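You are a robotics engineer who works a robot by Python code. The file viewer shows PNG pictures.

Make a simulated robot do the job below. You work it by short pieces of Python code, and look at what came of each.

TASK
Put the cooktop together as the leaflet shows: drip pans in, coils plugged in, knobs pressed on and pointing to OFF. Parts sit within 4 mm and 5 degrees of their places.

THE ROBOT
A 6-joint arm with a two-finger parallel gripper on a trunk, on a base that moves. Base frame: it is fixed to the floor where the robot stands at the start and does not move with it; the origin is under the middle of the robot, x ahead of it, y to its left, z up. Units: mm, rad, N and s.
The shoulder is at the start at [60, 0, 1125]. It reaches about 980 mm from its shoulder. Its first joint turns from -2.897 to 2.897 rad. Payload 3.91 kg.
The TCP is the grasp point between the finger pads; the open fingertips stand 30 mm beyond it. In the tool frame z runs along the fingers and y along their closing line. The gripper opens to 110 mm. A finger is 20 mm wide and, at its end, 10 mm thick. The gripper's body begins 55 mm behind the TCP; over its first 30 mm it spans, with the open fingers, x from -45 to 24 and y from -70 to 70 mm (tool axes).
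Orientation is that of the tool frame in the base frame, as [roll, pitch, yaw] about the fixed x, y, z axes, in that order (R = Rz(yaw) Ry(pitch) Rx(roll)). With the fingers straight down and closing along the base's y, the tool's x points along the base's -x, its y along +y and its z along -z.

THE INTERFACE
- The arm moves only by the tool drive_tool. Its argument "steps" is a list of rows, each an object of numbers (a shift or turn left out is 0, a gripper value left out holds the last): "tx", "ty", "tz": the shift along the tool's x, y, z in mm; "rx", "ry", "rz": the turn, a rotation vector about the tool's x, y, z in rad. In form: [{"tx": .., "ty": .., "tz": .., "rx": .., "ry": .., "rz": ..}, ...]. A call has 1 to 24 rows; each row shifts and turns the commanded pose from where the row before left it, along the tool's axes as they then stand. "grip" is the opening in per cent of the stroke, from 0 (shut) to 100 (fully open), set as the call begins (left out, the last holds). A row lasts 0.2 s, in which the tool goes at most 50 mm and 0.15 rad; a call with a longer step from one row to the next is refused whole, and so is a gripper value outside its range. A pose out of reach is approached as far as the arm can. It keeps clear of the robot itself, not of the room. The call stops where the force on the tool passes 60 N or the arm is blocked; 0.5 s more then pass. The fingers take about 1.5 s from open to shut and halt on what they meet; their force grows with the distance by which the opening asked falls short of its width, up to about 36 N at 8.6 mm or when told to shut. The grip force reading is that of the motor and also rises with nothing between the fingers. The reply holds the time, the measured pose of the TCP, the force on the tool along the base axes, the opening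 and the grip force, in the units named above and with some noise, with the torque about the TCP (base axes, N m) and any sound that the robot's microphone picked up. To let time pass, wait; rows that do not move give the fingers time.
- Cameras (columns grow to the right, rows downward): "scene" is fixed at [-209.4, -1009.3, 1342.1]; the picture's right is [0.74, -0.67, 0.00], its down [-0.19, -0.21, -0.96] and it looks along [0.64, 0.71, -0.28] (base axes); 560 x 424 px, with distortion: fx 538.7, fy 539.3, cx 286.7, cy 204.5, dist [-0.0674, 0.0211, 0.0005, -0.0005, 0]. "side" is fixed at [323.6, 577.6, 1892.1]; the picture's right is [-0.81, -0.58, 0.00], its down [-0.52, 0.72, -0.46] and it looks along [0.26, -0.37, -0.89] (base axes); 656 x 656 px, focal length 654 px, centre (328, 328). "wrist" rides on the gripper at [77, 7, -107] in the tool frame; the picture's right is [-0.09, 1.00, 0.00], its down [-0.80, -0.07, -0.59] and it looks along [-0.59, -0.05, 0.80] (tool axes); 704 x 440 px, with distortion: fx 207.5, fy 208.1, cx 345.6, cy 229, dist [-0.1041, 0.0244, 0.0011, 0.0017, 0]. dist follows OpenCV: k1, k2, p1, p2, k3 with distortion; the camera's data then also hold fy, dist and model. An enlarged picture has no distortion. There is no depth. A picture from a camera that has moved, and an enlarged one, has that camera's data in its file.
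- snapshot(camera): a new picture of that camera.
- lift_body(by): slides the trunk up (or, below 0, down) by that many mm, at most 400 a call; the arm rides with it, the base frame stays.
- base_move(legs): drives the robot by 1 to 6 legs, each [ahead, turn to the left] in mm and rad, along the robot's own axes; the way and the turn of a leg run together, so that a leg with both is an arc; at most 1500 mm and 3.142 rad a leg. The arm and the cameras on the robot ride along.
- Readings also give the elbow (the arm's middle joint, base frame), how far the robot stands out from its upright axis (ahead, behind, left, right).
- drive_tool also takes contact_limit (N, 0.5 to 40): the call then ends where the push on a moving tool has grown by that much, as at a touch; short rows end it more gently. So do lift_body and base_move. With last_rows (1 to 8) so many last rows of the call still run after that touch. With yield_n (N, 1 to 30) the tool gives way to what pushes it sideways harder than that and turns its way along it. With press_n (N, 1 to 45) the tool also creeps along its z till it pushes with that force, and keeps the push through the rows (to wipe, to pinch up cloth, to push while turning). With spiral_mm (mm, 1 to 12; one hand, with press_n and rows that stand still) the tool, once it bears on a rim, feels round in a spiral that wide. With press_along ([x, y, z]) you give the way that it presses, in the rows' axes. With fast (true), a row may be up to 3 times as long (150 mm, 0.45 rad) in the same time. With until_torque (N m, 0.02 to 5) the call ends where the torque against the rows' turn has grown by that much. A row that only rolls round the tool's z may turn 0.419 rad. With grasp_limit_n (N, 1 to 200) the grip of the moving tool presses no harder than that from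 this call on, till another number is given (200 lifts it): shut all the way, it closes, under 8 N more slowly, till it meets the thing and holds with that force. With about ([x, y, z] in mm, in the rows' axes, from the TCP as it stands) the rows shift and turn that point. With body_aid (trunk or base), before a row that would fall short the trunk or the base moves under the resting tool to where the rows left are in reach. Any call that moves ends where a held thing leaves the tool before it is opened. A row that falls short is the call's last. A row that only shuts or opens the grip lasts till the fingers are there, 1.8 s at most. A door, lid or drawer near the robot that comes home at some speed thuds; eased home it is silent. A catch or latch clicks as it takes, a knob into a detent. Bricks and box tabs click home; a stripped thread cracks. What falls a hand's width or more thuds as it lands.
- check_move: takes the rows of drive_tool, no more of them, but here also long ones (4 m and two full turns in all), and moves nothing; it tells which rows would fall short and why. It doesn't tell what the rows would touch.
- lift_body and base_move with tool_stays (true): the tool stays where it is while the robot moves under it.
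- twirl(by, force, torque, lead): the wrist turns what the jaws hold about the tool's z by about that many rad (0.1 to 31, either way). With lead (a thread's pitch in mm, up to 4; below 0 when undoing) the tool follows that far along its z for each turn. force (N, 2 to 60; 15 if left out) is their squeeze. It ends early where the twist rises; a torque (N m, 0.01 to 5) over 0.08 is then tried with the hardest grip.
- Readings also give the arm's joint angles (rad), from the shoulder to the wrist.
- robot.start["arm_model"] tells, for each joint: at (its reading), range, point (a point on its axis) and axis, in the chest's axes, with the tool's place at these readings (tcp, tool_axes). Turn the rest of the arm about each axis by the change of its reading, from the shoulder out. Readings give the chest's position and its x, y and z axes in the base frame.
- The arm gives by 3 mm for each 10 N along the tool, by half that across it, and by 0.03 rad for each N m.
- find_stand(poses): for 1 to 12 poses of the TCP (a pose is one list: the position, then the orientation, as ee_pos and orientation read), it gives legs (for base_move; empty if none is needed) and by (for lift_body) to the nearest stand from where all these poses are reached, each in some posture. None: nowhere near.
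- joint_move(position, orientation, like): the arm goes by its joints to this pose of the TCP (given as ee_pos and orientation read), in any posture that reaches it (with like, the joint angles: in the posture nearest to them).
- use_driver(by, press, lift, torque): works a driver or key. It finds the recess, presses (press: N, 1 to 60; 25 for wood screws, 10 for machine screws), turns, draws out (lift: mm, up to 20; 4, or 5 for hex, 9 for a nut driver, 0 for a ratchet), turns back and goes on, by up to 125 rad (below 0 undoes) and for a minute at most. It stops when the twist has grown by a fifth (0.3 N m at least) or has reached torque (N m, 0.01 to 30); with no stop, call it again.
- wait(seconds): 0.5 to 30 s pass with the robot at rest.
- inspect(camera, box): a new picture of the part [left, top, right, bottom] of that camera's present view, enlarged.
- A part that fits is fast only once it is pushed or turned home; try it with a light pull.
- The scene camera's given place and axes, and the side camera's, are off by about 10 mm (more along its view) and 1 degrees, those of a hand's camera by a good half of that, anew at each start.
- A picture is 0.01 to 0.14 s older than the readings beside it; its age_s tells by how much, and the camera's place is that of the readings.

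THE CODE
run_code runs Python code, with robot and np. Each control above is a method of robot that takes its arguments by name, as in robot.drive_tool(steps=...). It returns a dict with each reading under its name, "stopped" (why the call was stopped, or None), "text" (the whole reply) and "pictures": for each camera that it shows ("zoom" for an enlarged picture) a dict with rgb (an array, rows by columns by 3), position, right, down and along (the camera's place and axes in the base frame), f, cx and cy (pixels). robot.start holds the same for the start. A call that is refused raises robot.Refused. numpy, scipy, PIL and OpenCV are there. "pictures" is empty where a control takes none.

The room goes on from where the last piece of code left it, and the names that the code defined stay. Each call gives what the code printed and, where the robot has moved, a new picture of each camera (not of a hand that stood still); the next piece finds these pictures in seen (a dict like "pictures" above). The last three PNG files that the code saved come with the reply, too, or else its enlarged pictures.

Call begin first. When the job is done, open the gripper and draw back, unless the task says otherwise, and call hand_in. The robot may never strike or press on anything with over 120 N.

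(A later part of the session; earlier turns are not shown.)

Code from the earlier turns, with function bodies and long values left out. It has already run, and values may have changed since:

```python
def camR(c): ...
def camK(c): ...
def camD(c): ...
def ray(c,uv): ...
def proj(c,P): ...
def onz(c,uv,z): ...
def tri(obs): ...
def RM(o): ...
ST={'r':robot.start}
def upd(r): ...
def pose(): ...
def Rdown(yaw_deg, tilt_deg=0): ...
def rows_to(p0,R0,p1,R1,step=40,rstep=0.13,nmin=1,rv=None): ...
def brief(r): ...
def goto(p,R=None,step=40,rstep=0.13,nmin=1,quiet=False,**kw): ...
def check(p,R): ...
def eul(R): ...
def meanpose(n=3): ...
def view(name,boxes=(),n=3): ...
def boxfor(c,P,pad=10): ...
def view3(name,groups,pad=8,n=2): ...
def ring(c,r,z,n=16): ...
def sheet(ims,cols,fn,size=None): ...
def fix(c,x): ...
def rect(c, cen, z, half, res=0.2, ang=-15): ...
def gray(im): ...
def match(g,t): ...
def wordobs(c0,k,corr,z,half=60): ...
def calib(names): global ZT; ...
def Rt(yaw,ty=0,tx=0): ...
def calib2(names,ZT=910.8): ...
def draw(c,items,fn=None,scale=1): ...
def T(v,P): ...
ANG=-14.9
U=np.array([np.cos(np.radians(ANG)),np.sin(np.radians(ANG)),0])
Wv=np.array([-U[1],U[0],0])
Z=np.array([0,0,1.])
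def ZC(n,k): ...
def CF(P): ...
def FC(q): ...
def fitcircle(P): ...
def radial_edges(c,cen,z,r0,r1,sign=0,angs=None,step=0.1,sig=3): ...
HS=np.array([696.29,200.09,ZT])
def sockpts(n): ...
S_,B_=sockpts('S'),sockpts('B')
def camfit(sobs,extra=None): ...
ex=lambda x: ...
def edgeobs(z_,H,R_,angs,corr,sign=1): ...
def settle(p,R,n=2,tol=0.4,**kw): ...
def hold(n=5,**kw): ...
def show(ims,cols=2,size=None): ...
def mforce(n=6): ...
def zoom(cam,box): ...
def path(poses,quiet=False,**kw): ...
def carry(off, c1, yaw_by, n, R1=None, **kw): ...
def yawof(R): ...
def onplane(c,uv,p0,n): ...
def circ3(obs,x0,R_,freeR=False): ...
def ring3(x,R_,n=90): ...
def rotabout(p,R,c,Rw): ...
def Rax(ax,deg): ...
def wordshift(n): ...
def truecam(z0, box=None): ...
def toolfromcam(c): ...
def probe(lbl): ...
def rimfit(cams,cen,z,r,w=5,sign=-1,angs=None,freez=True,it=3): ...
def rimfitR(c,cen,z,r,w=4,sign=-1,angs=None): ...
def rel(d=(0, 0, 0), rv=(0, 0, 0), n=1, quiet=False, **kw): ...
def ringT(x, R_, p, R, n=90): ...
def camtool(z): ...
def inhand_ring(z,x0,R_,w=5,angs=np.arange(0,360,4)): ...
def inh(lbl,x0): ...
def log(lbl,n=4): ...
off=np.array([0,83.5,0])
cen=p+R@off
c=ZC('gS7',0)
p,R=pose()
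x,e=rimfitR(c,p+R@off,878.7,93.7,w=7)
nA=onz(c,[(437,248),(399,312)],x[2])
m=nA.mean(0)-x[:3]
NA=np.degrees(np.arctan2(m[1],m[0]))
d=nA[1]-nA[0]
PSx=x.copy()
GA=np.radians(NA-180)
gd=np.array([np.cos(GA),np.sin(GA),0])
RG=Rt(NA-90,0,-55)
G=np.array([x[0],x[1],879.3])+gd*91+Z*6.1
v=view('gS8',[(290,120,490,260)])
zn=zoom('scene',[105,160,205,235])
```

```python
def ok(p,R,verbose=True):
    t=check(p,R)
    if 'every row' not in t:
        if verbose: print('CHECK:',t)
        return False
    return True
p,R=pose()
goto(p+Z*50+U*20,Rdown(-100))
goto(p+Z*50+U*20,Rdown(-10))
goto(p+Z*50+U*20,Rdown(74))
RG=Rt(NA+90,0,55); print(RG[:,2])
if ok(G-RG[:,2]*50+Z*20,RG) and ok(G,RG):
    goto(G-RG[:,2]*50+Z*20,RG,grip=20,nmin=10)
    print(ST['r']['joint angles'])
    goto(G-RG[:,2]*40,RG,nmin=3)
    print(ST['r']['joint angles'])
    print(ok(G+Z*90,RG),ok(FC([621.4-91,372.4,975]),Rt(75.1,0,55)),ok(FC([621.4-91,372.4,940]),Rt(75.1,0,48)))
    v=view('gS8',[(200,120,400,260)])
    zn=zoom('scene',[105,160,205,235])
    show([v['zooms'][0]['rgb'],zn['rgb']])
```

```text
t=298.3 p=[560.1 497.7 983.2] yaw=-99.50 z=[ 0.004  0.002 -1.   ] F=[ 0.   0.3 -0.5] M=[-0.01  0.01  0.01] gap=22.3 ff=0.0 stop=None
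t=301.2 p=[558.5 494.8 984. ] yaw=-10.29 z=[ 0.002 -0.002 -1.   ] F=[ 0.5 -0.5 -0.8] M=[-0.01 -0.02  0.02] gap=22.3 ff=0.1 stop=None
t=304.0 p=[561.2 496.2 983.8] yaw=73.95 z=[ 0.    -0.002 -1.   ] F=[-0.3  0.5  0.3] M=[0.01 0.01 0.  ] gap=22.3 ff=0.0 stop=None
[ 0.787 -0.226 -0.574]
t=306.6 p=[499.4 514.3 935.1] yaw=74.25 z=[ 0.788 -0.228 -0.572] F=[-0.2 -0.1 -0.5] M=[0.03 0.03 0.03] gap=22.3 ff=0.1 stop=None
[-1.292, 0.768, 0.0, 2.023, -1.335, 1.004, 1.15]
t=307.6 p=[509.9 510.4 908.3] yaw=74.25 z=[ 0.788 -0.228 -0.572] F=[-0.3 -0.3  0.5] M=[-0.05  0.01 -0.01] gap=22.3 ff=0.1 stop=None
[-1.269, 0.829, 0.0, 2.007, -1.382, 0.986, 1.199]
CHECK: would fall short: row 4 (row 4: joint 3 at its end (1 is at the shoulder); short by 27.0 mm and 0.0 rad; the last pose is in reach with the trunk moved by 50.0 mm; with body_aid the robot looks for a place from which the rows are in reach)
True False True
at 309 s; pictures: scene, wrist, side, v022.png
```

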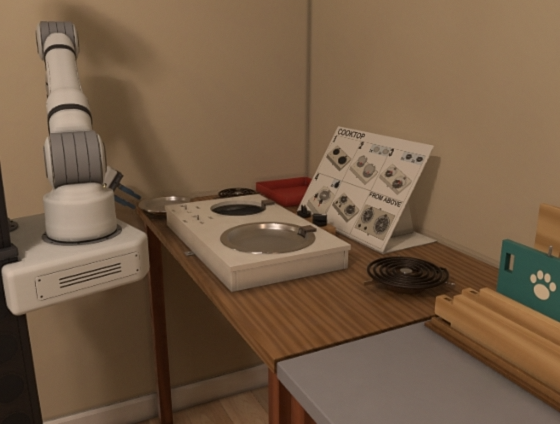

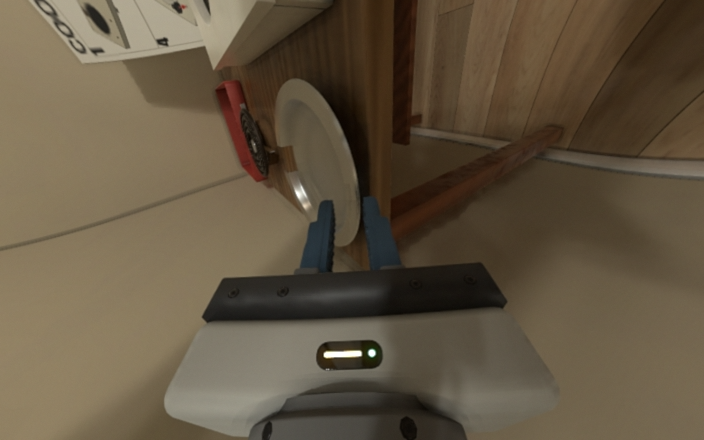

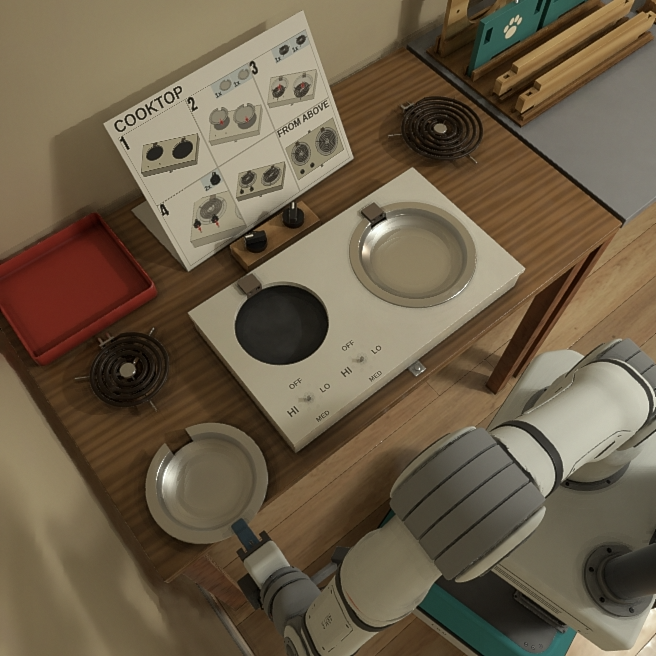

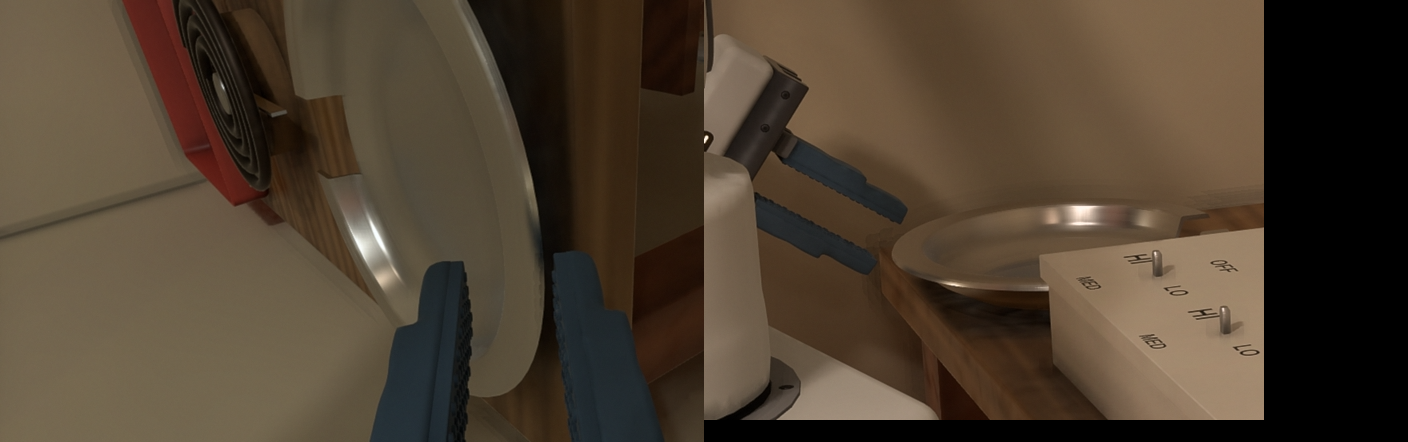

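```python
r=upd(robot.base_move(legs=[[-60,0]]));brief(r);print(r['robot x, y, heading'])
goto(G-RG[:,2]*40,RG,nmin=5)
print(ST['r']['joint angles'])
print(ok(G,RG),ok(G+Z*100,RG),ok(FC([621.4-91,372.4,990]),Rt(75.1,0,55)),ok(FC([621.4-91,372.4,940]),Rt(75.1,0,48)))
v=view('gS9',[(230,60,400,260)])
c=ZC('gS9',0)
x,e=rimfitR(c,PSx,PSx[2],93.7,w=5);print(x,e,CF(x),CF(PSx))
p,R=pose()
show([draw(c,[(ring(PSx,93.7,PSx[2],60),'red','p'),(T(v,[(10,11,30),(10,-11,30),(0,11,70),(0,-11,70)]),'yellow','p')])],1)
```

```text
t=310.3 p=[448.8 510.4 909.1] yaw=73.98 z=[ 0.785 -0.224 -0.578] F=[ 0.6  0.4 -0.3] M=[-0.01  0.   -0.01] gap=22.3 ff=0.0 stop=None
[89.0, 112.0, 0.0]
t=311.8 p=[509.1 511.1 907.3] yaw=73.98 z=[ 0.785 -0.224 -0.578] F=[-0.1 -0.4  0.1] M=[ 0.01  0.   -0.01] gap=22.3 ff=0.0 stop=None
[-1.15, 0.852, 0.0, 1.937, -1.457, 0.949, 1.14]
True True True True
[625.237 478.063 879.268] 0.35931466310813676 [481.288 622.758 879.268] [483.87  622.649 878.405]
at 313 s; pictures: scene, wrist, side, v023.png
```

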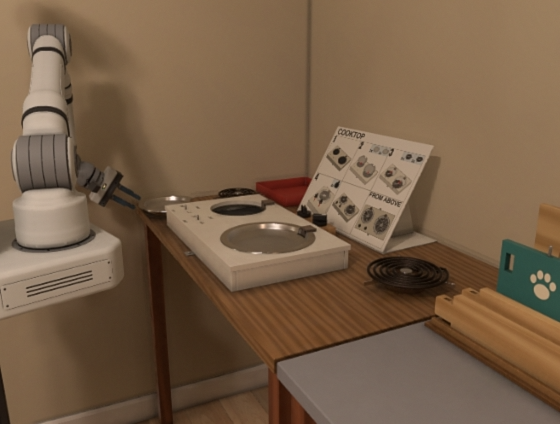

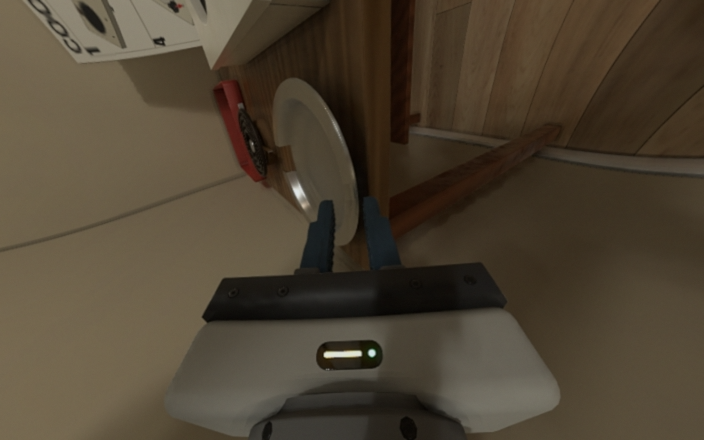

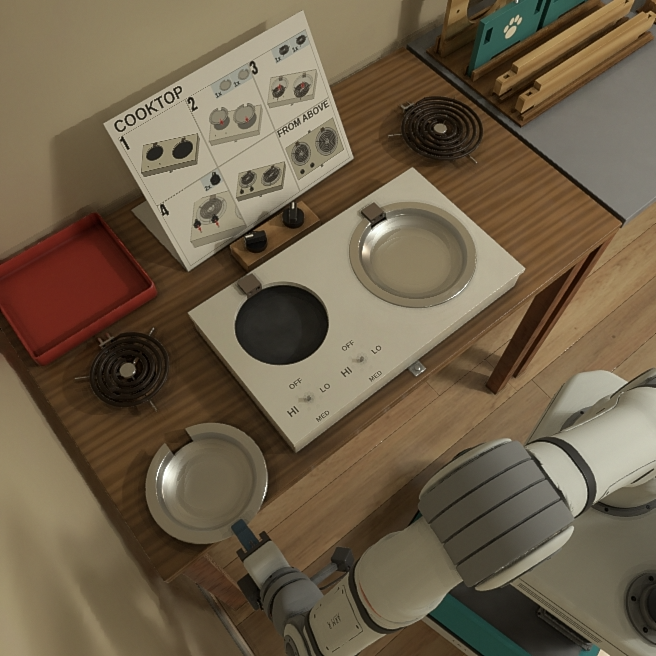

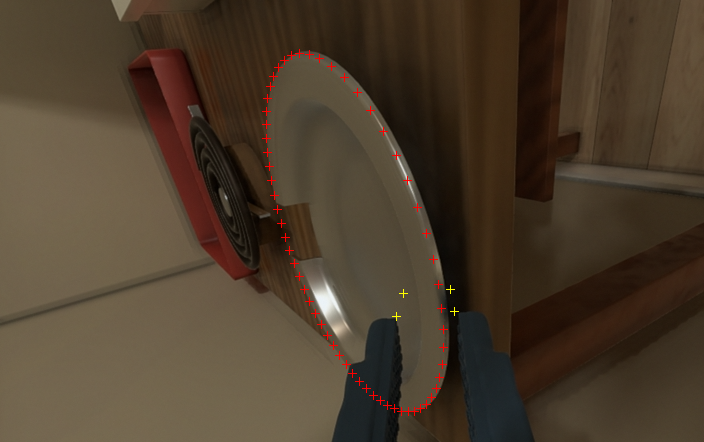

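```python
p,R=pose()
rel(R[:,2]*20+R[:,1]*1.0,n=8,contact_limit=2.5)
z1=robot.inspect(camera='wrist',box=[290,160,410,250])['pictures']['zoom']
p,R=pose(); print(R.T@(G-p))
rel(R[:,2]*19,n=12,contact_limit=2.5)
p,R=pose(); print(R.T@(G-p))
z2=robot.inspect(camera='wrist',box=[290,160,410,250])['pictures']['zoom']
zn=zoom('scene',[120,175,190,228])
show([z1['rgb'],z2['rgb'],zn['rgb']],2)
```

```text
t=315.4 p=[525.2 507.  895.8] yaw=73.98 z=[ 0.785 -0.224 -0.578] F=[ 0.1 -0.2  0.8] M=[-0.03 -0.01  0.02] gap=22.3 ff=0.0 stop=None
[ 0.256 -0.599 18.84 ]
t=318.2 p=[540.9 502.8 884. ] yaw=73.98 z=[ 0.785 -0.224 -0.578] F=[-0.7  0.3 -0.3] M=[ 0.03 -0.01  0.01] gap=22.3 ff=0.1 stop=None
[ 0.517 -0.838 -1.241]
at 318 s; pictures: scene, wrist, side, v024.png
```

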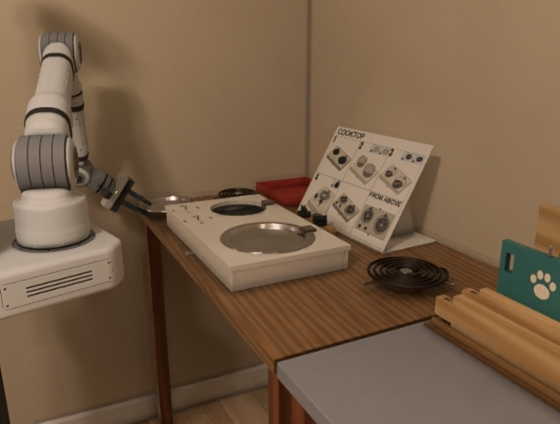

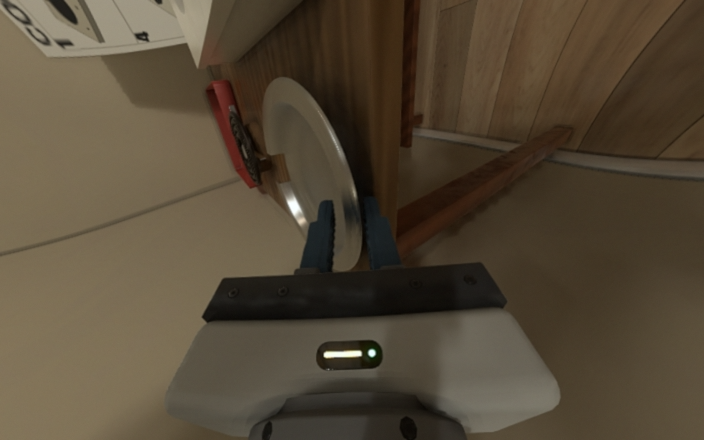

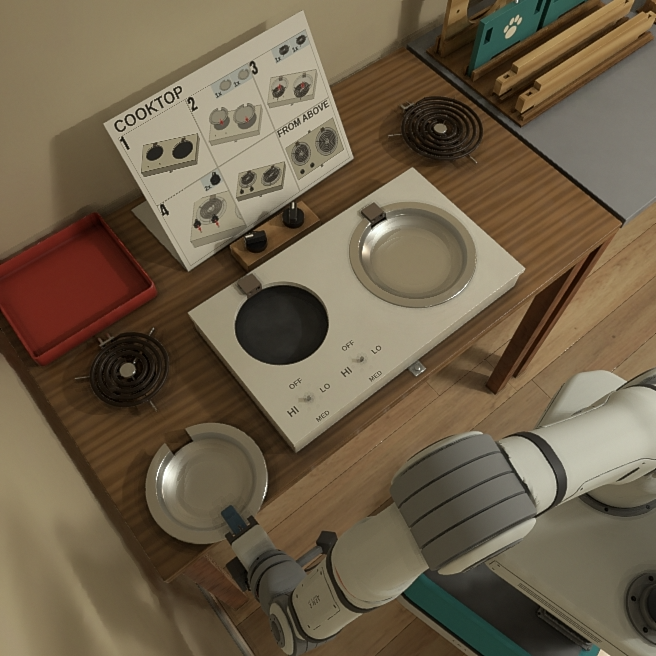

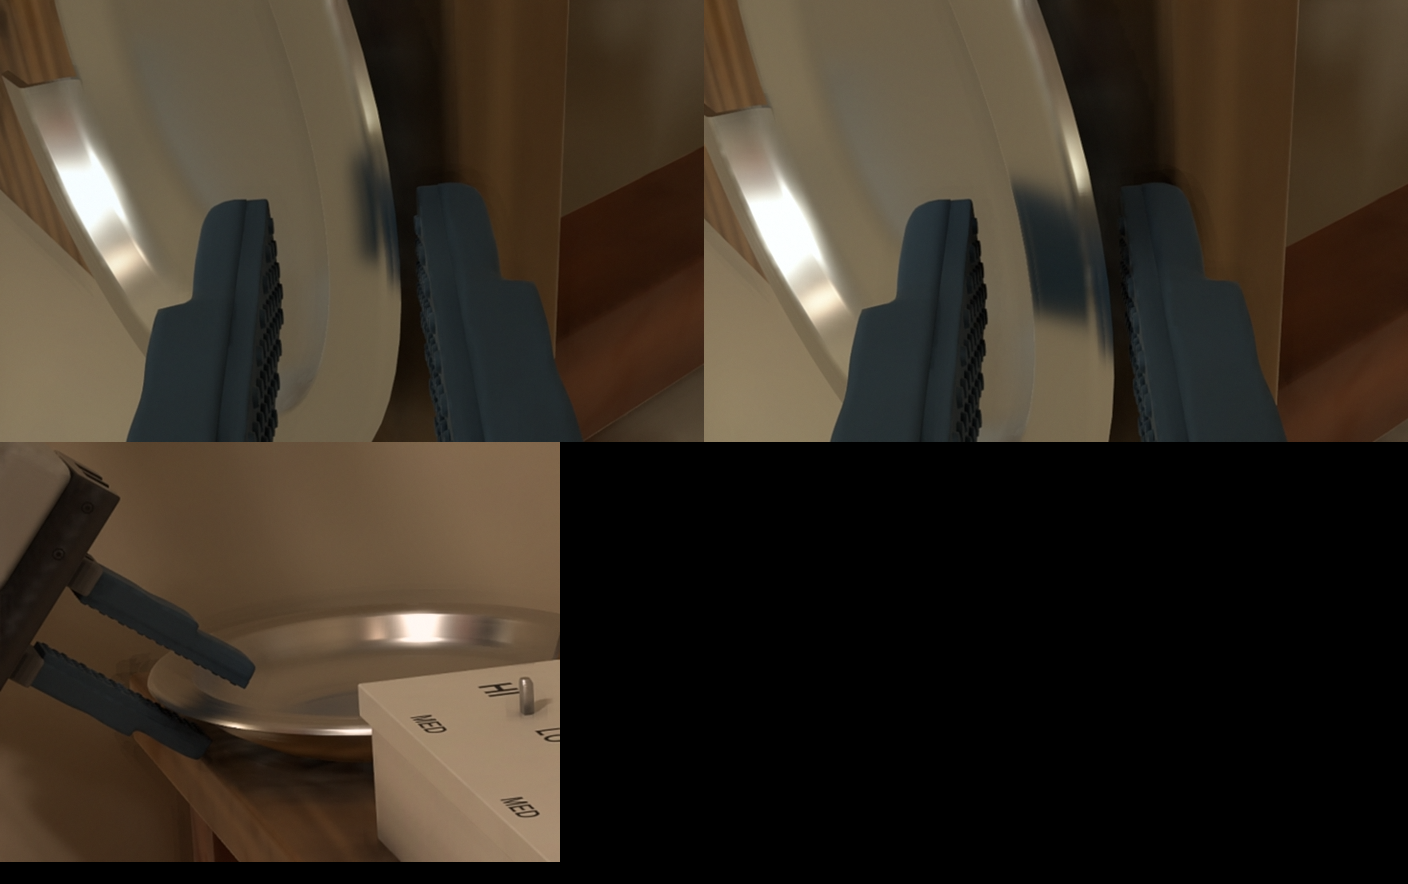

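```python
tx_=pose()[1][:,0]
hold(8,grip=0)
log('closed',2)
zz=[zoom('scene',[120,170,200,230])]
for i in range(3):
    rel(Z*5,n=3,quiet=True); log('up',3)
zz.append(zoom('scene',[120,170,200,230]))
za=robot.inspect(camera='wrist',box=[220,60,420,260])['pictures']['zoom']
log('wait',10)
zb=robot.inspect(camera='wrist',box=[220,60,420,260])['pictures']['zoom']
show([z['rgb'] for z in zz+[za,zb]],2)
```

```text
t=320.1 p=[540.5 503.6 885.5] yaw=74.09 z=[ 0.796 -0.229 -0.561] F=[ 0.8 -0.3  2.6] M=[-0.13 -0.5  -0.02] gap=12.3 ff=36.0 stop=None
closed z 885.5 Fz [3.55 3.94] M [-0.478 -0.462] gap 12.25 35.8
up z 889.9 Fz [0.25 0.01 0.4 ] M [-0.076 -0.073 -0.04 ] gap 12.0 35.8
up z 894.8 Fz [-1.03 -1.07 -0.86] M [0.044 0.092 0.063] gap 12.0 36.0
up z 898.8 Fz [-0.53 -0.84 -0.7 ] M [0.084 0.087 0.124] gap 12.0 36.1
wait z 898.8 Fz [-0.93 -1.09 -0.82 -1.01 -0.94 -1.06 -1.62 -0.88 -0.71 -1.12] M [0.085 0.058 0.088 0.078 0.089 0.095 0.062 0.063 0.103 0.095] gap 12.0 36.1
at 334 s; pictures: scene, wrist, side, v025.png
```

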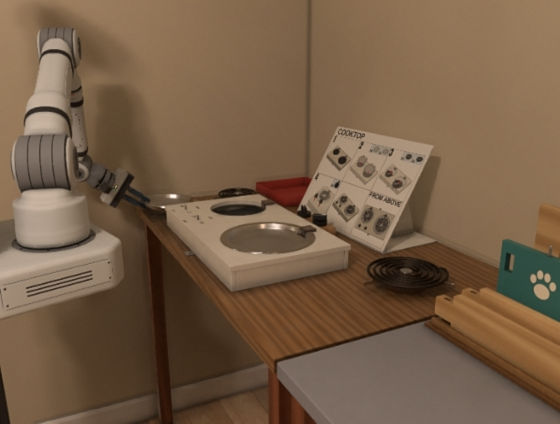

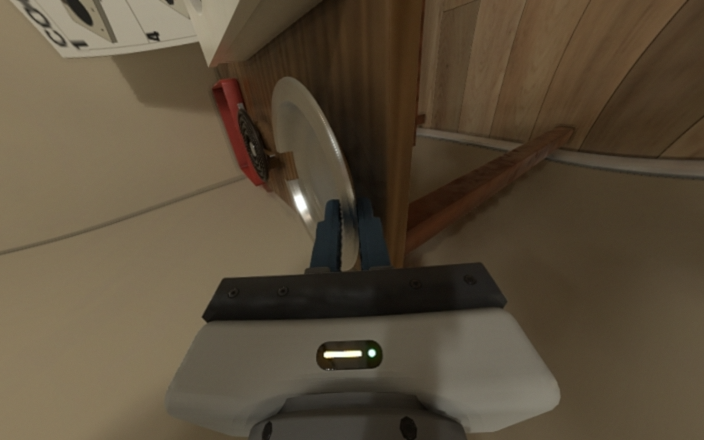

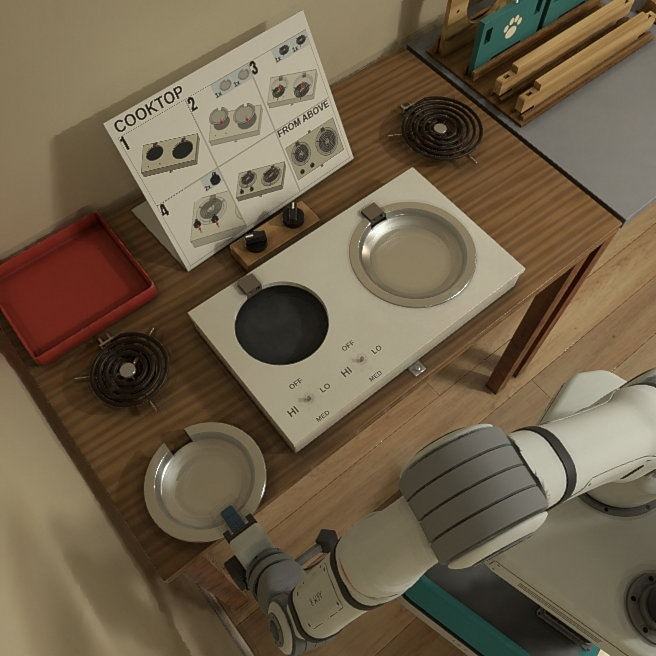

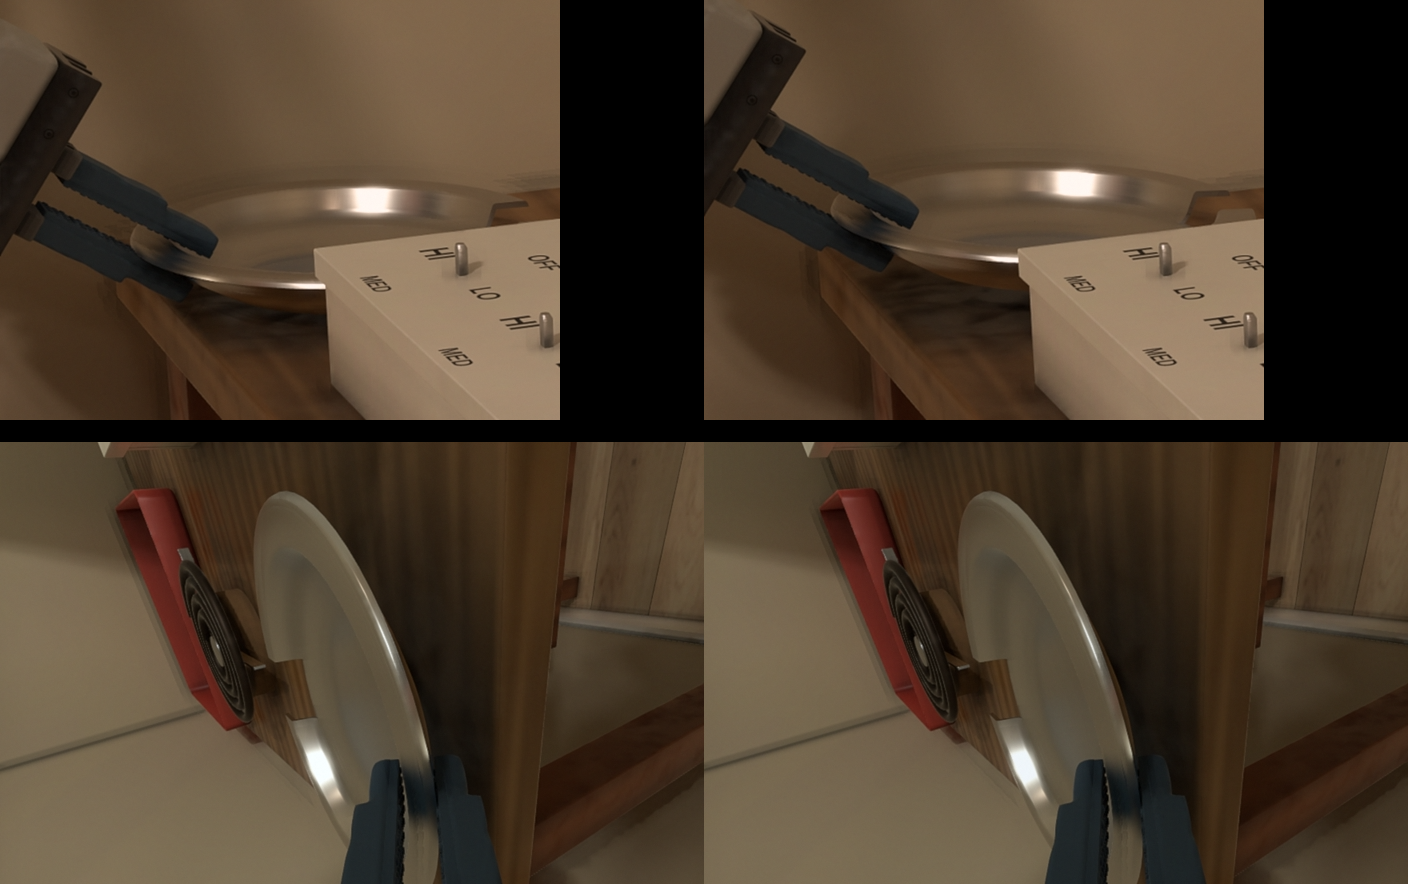

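```python
p,R=pose()
off=R.T@(U*91-Z*11)
carry(off,p+R@off+Z*88,0,12)
p,R=pose(); cen=p+R@off
carry(off,np.array([HS[0],HS[1],cen[2]]),75.1-yawof(R),24)
p,R=pose()
rel(-Z*22,n=6,contact_limit=3)
v=view('gS10',[(220,60,420,260),(255,140,335,215)])
zs=zoom('side',[205,250,355,400]); zn=zoom('scene',[185,160,295,243])
show([v['zooms'][0]['rgb'],v['zooms'][1]['rgb'],zs['rgb'],zn['rgb']],2)
print(CF(pose()[0]))
```

```text
t=336.2 p=[539.4 502.6 987.3] yaw=73.86 z=[ 0.786 -0.225 -0.576] F=[ 0.1  0.6 -0.7] M=[0.02 0.07 0.02] gap=12.0 ff=36.1 stop=None
t=341.2 p=[608.6 223.  987.4] yaw=75.04 z=[ 0.791 -0.208 -0.575] F=[ 0.1 -0.1 -1.5] M=[0.06 0.06 0.  ] gap=12.0 ff=35.9 stop=None
t=342.9 p=[609.3 222.1 967.1] yaw=75.04 z=[ 0.791 -0.208 -0.575] F=[ 0.4  0.6 -1. ] M=[ 0.02  0.08 -0.01] gap=12.0 ff=36.4 stop=None
[531.775 371.425 966.6  ]
at 344 s; pictures: scene, wrist, side, v026.png
```

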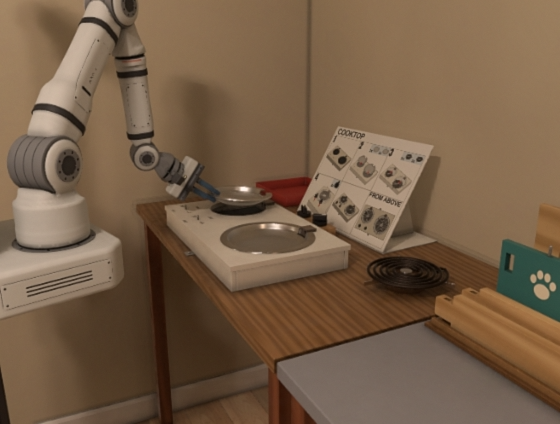

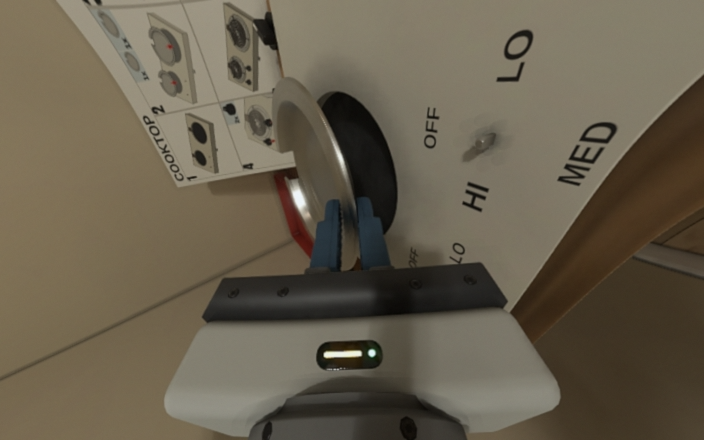

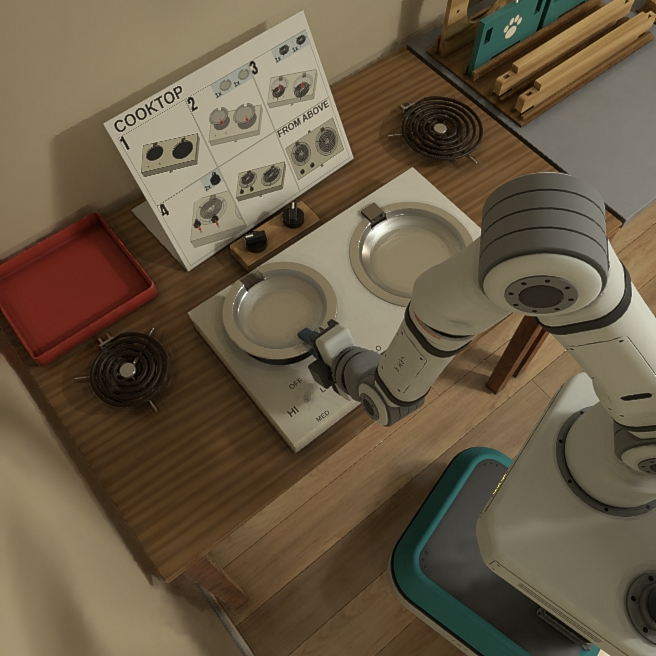

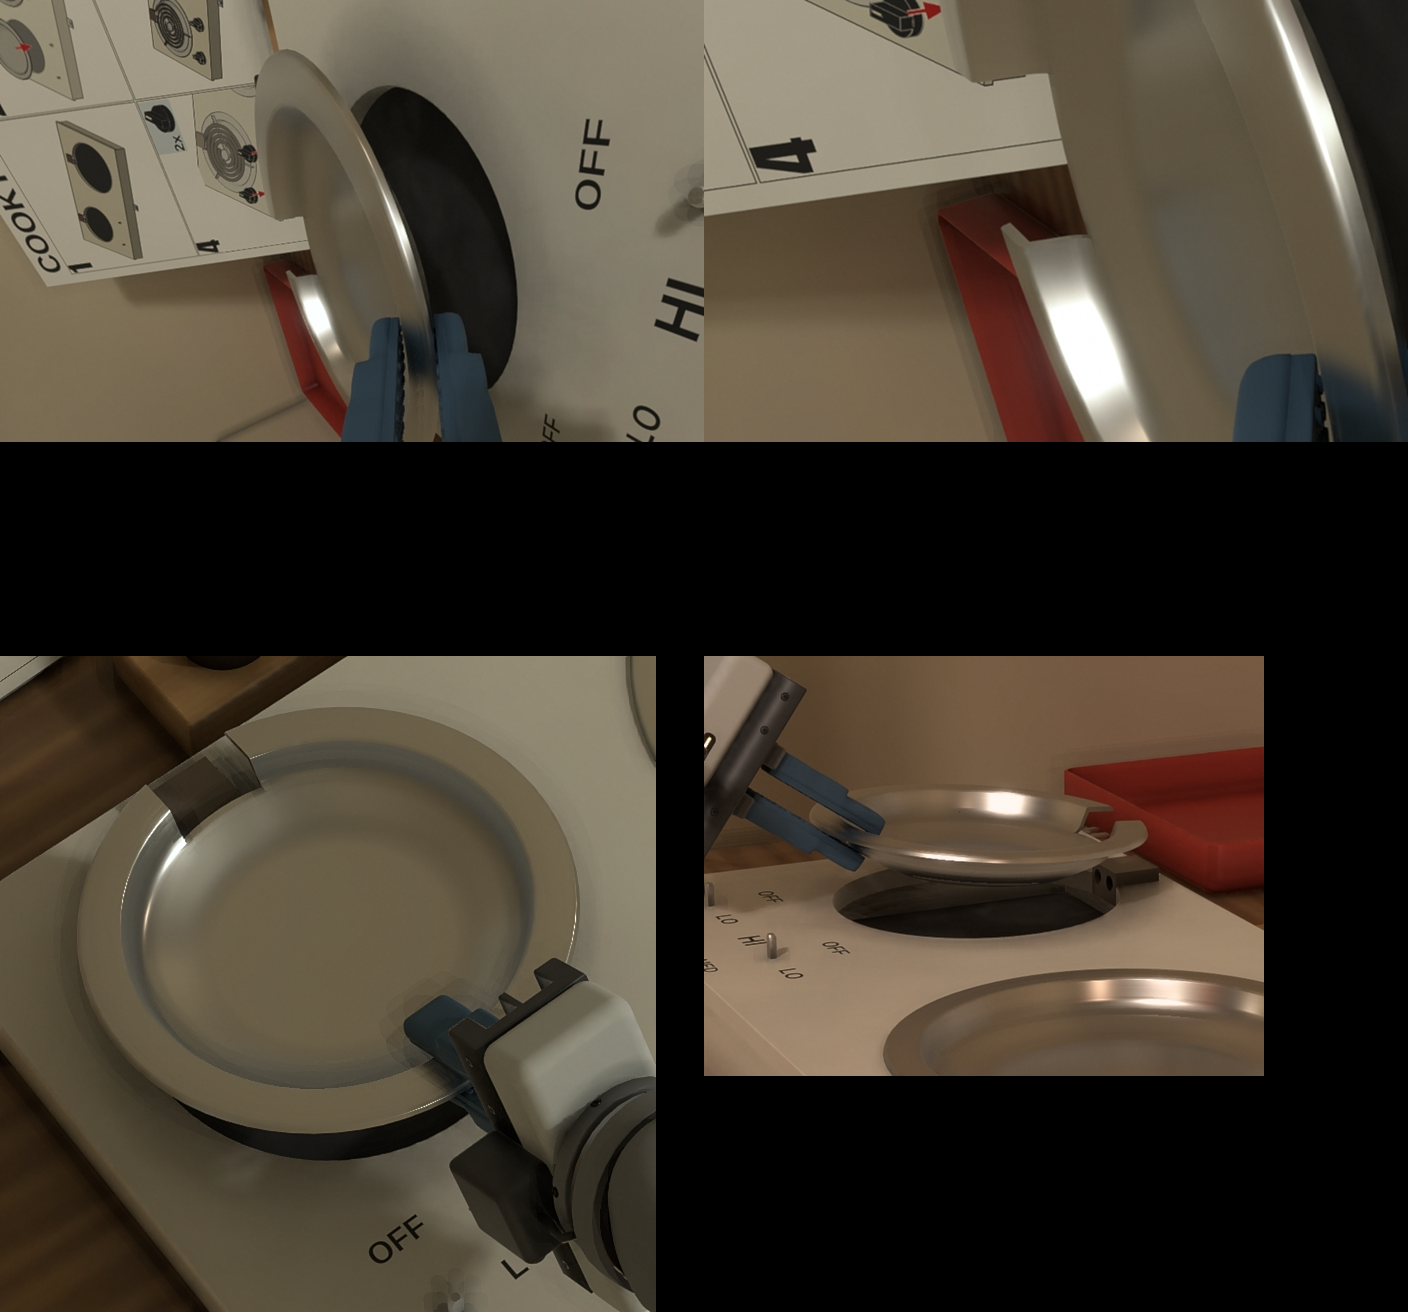

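```python
cw=ZC('gS10',1)
for a,b,c_ in [((148,785-656),(1114-704,807-656),(1003-704,226)),((229,734-656),(1141-704,821-656),(972-704,80))]:
    q=tri([(zs,a),(zn,b)]);print(CF(q[0]),q[1]); q=tri([(zs,a),(cw,c_)]);print('  w',CF(q[0]),q[1])
o_s=[(340,706-656),(77,935-656),(320,1133-656),(579,900-656),(500,763-656),(150,1075-656),(420,1110-656),(100,845-656)]
o_n=[(960-704,785-656),(1147-704,834-656),(990-704,863-656),(1100-704,857-656),(1060-704,793-656),(880-704,789-656),(900-704,855-656)]
x,e=circ3([(zs,o_s),(zn,o_n)],HS+Z*45,93.7);print(CF(x[:3]),np.degrees(x[3:]),e)
print('hole',CF(HS))
for k in ('t1','t2','b1','b2'): print(k,proj(zn,S_[k]),proj(zs,S_[k]))
```

```text
[715.575 389.715 948.23 ] [0.1, 0.1]
  w [715.96  389.957 946.575] [0.7, 0.7]
[714.512 351.449 948.699] [0.1, 0.1]
  w [714.551 353.115 945.67 ] [2.6, 2.6]
[624.717 370.63  954.049] [ 3.36  -0.381] [ 0.7  0.8  0.6  2.3 -0.5 -0.4 -0.4  0.1 -0.2 -0.5 -0.2  0.5 -0.1  0.  -0. ]
hole [621.428 372.401 910.6  ]
t1 [[411.892 216.684]] [[245.653 146.768]]
t2 [[388.428 203.568]] [[180.594 190.201]]
b1 [[455.815 210.947]] [[204.747 100.118]]
b2 [[431.782 198.032]] [[139.92  142.814]]
at 344 s; pictures: none, as the robot has not moved
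```

```python
p,R=pose()
cen=FC([623.5,370.7,954])
p1,R1=rotabout(p,R,cen,Rax(Wv,3.8))
p1=p1+FC([-2.3,1.8,0])
print(R1[:,2])
rel(p1-p,Wv*np.radians(3.8),n=5)
rel(-Z*17,n=8,contact_limit=2.5)
zs=zoom('side',[205,250,355,400]); zn=zoom('scene',[185,160,295,243]); zs2=zoom('side',[215,255,295,335])
v=view('gS11',[(220,60,420,260)])
show([zs['rgb'],zs2['rgb'],zn['rgb'],v['zooms'][0]['rgb']],2)
print(CF(pose()[0]))
```

```text
[ 0.752 -0.197 -0.628]
t=345.6 p=[608.1 222.6 970.2] yaw=74.96 z=[ 0.754 -0.201 -0.625] F=[ 0.1 -0.4 -0.6] M=[0.02 0.1  0.01] gap=12.0 ff=36.3 stop=None
t=347.7 p=[607.5 224.  954.9] yaw=75.08 z=[ 0.755 -0.199 -0.625] F=[ 0.1 -0.7 -1.1] M=[0.03 0.11 0.03] gap=12.0 ff=36.5 stop=None
[529.572 372.702 955.   ]
at 349 s; pictures: scene, wrist, side, v027.png
```

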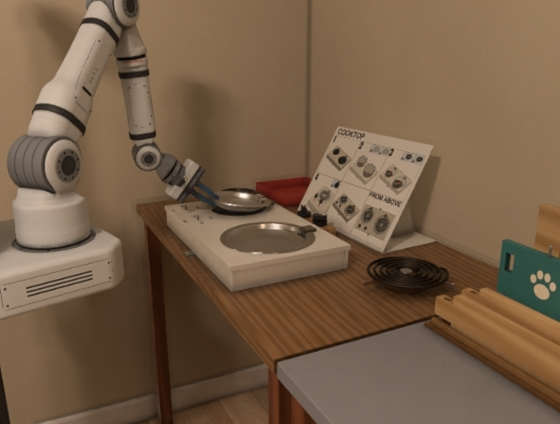

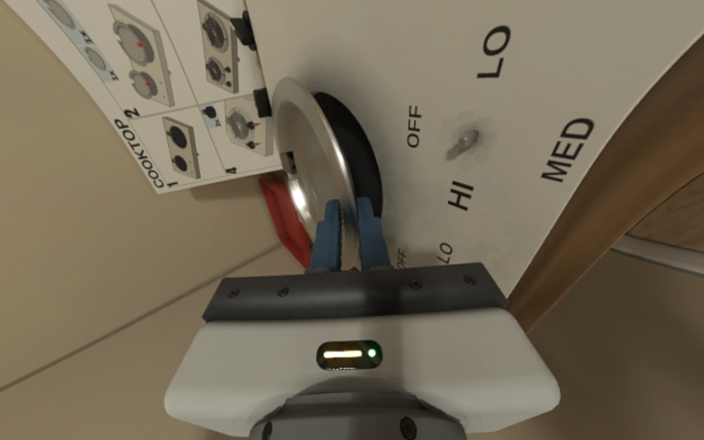

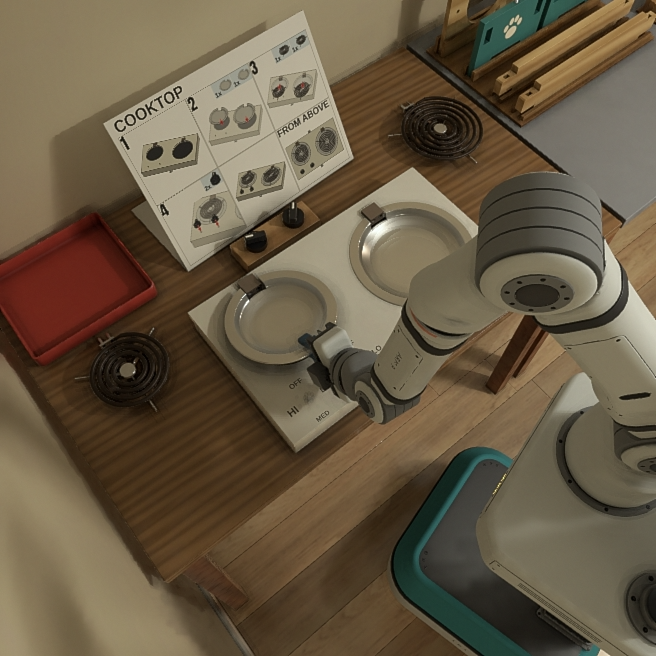

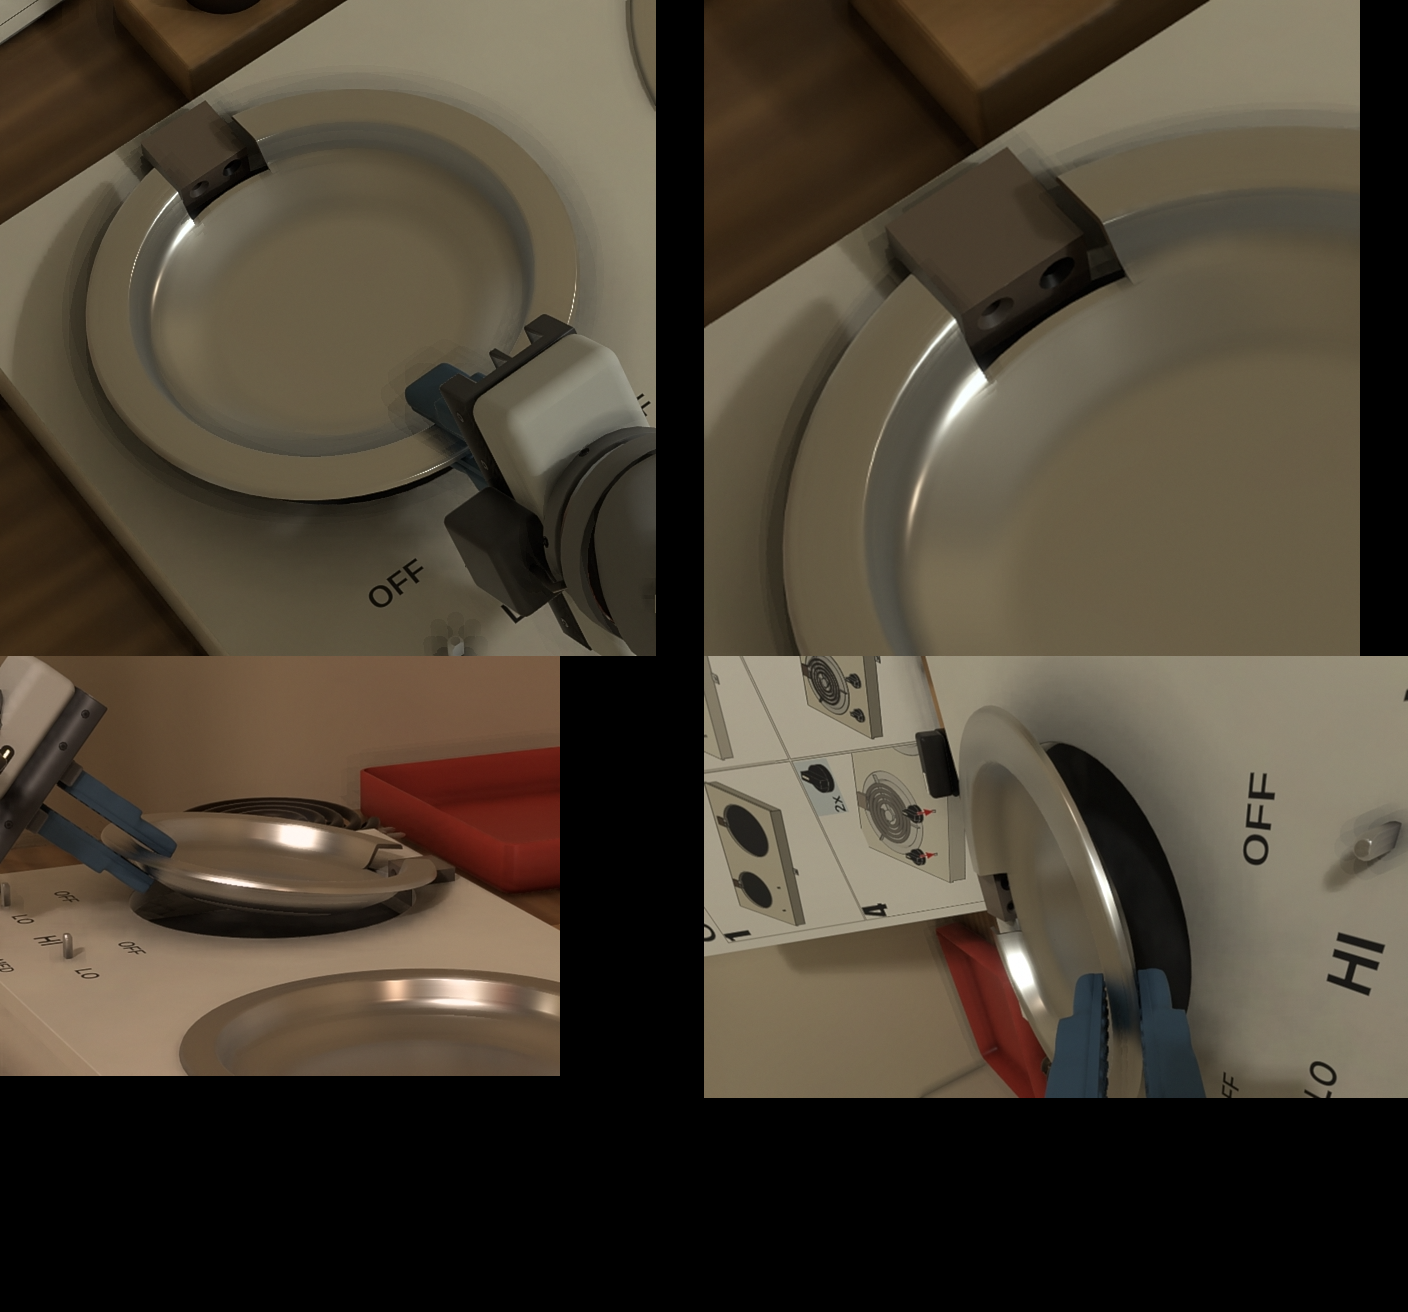

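```python
for a,b in [((913-704,275),(402,843-656)),((1057-704,178),(428,859-656))]:
    q=tri([(zs2,a),(zn,b)]);print(CF(q[0]),q[1])
print(CF(tri([(zs2,(1007-704,147)),(zn,(454,867-656))])[0]),CF(S_['b1']))
```

```text
[711.436 392.436 926.319] [0.2, 0.2]
[710.99  354.894 926.21 ] [0.5, 0.5]
[728.234 356.579 918.861] [729.  356.5 918.6]
at 349 s; pictures: none, as the robot has not moved
```

```python
p,R=pose()
p1,R1=rotabout(p,R,FC([711,373,926]),Rax(Wv,1.2))
rel(p1-p+FC([0.7,-1.1,-3]),Wv*np.radians(1.2),n=3)
rel(-Z*13,n=12,contact_limit=2)
tx_=pose()[1][:,0]; log('down',3)
zs=zoom('side',[205,250,355,400]); zn=zoom('scene',[185,160,295,243]); zs2=zoom('side',[215,255,295,335])
v=view('gS12',[(290,160,410,250)])
show([zs['rgb'],zs2['rgb'],zn['rgb'],v['zooms'][0]['rgb']],2)
print(CF(pose()[0]))
```

```text
t=350.1 p=[608.6 222.2 955.3] yaw=74.95 z=[ 0.738 -0.194 -0.647] F=[ 0.1 -0.4 -0.4] M=[ 0.02  0.03 -0.01] gap=12.0 ff=36.3 stop=None
t=353.1 p=[609.2 223.8 944.3] yaw=74.81 z=[ 0.745 -0.196 -0.638] F=[-0.5  0.2 -0.5] M=[0.01 0.02 0.03] gap=12.0 ff=36.7 stop=stopped in row 12: the force on the tool changed by as much as was asked; the commanded pose now lies on the row's line, as far along as the tool got
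down z 944.3 Fz [-0.05 -0.25 -0.79] M [ 0.034  0.005 -0.015] gap 12.0 36.1
[531.196 372.824 944.3  ]
at 356 s; pictures: scene, wrist, side, v028.png
```

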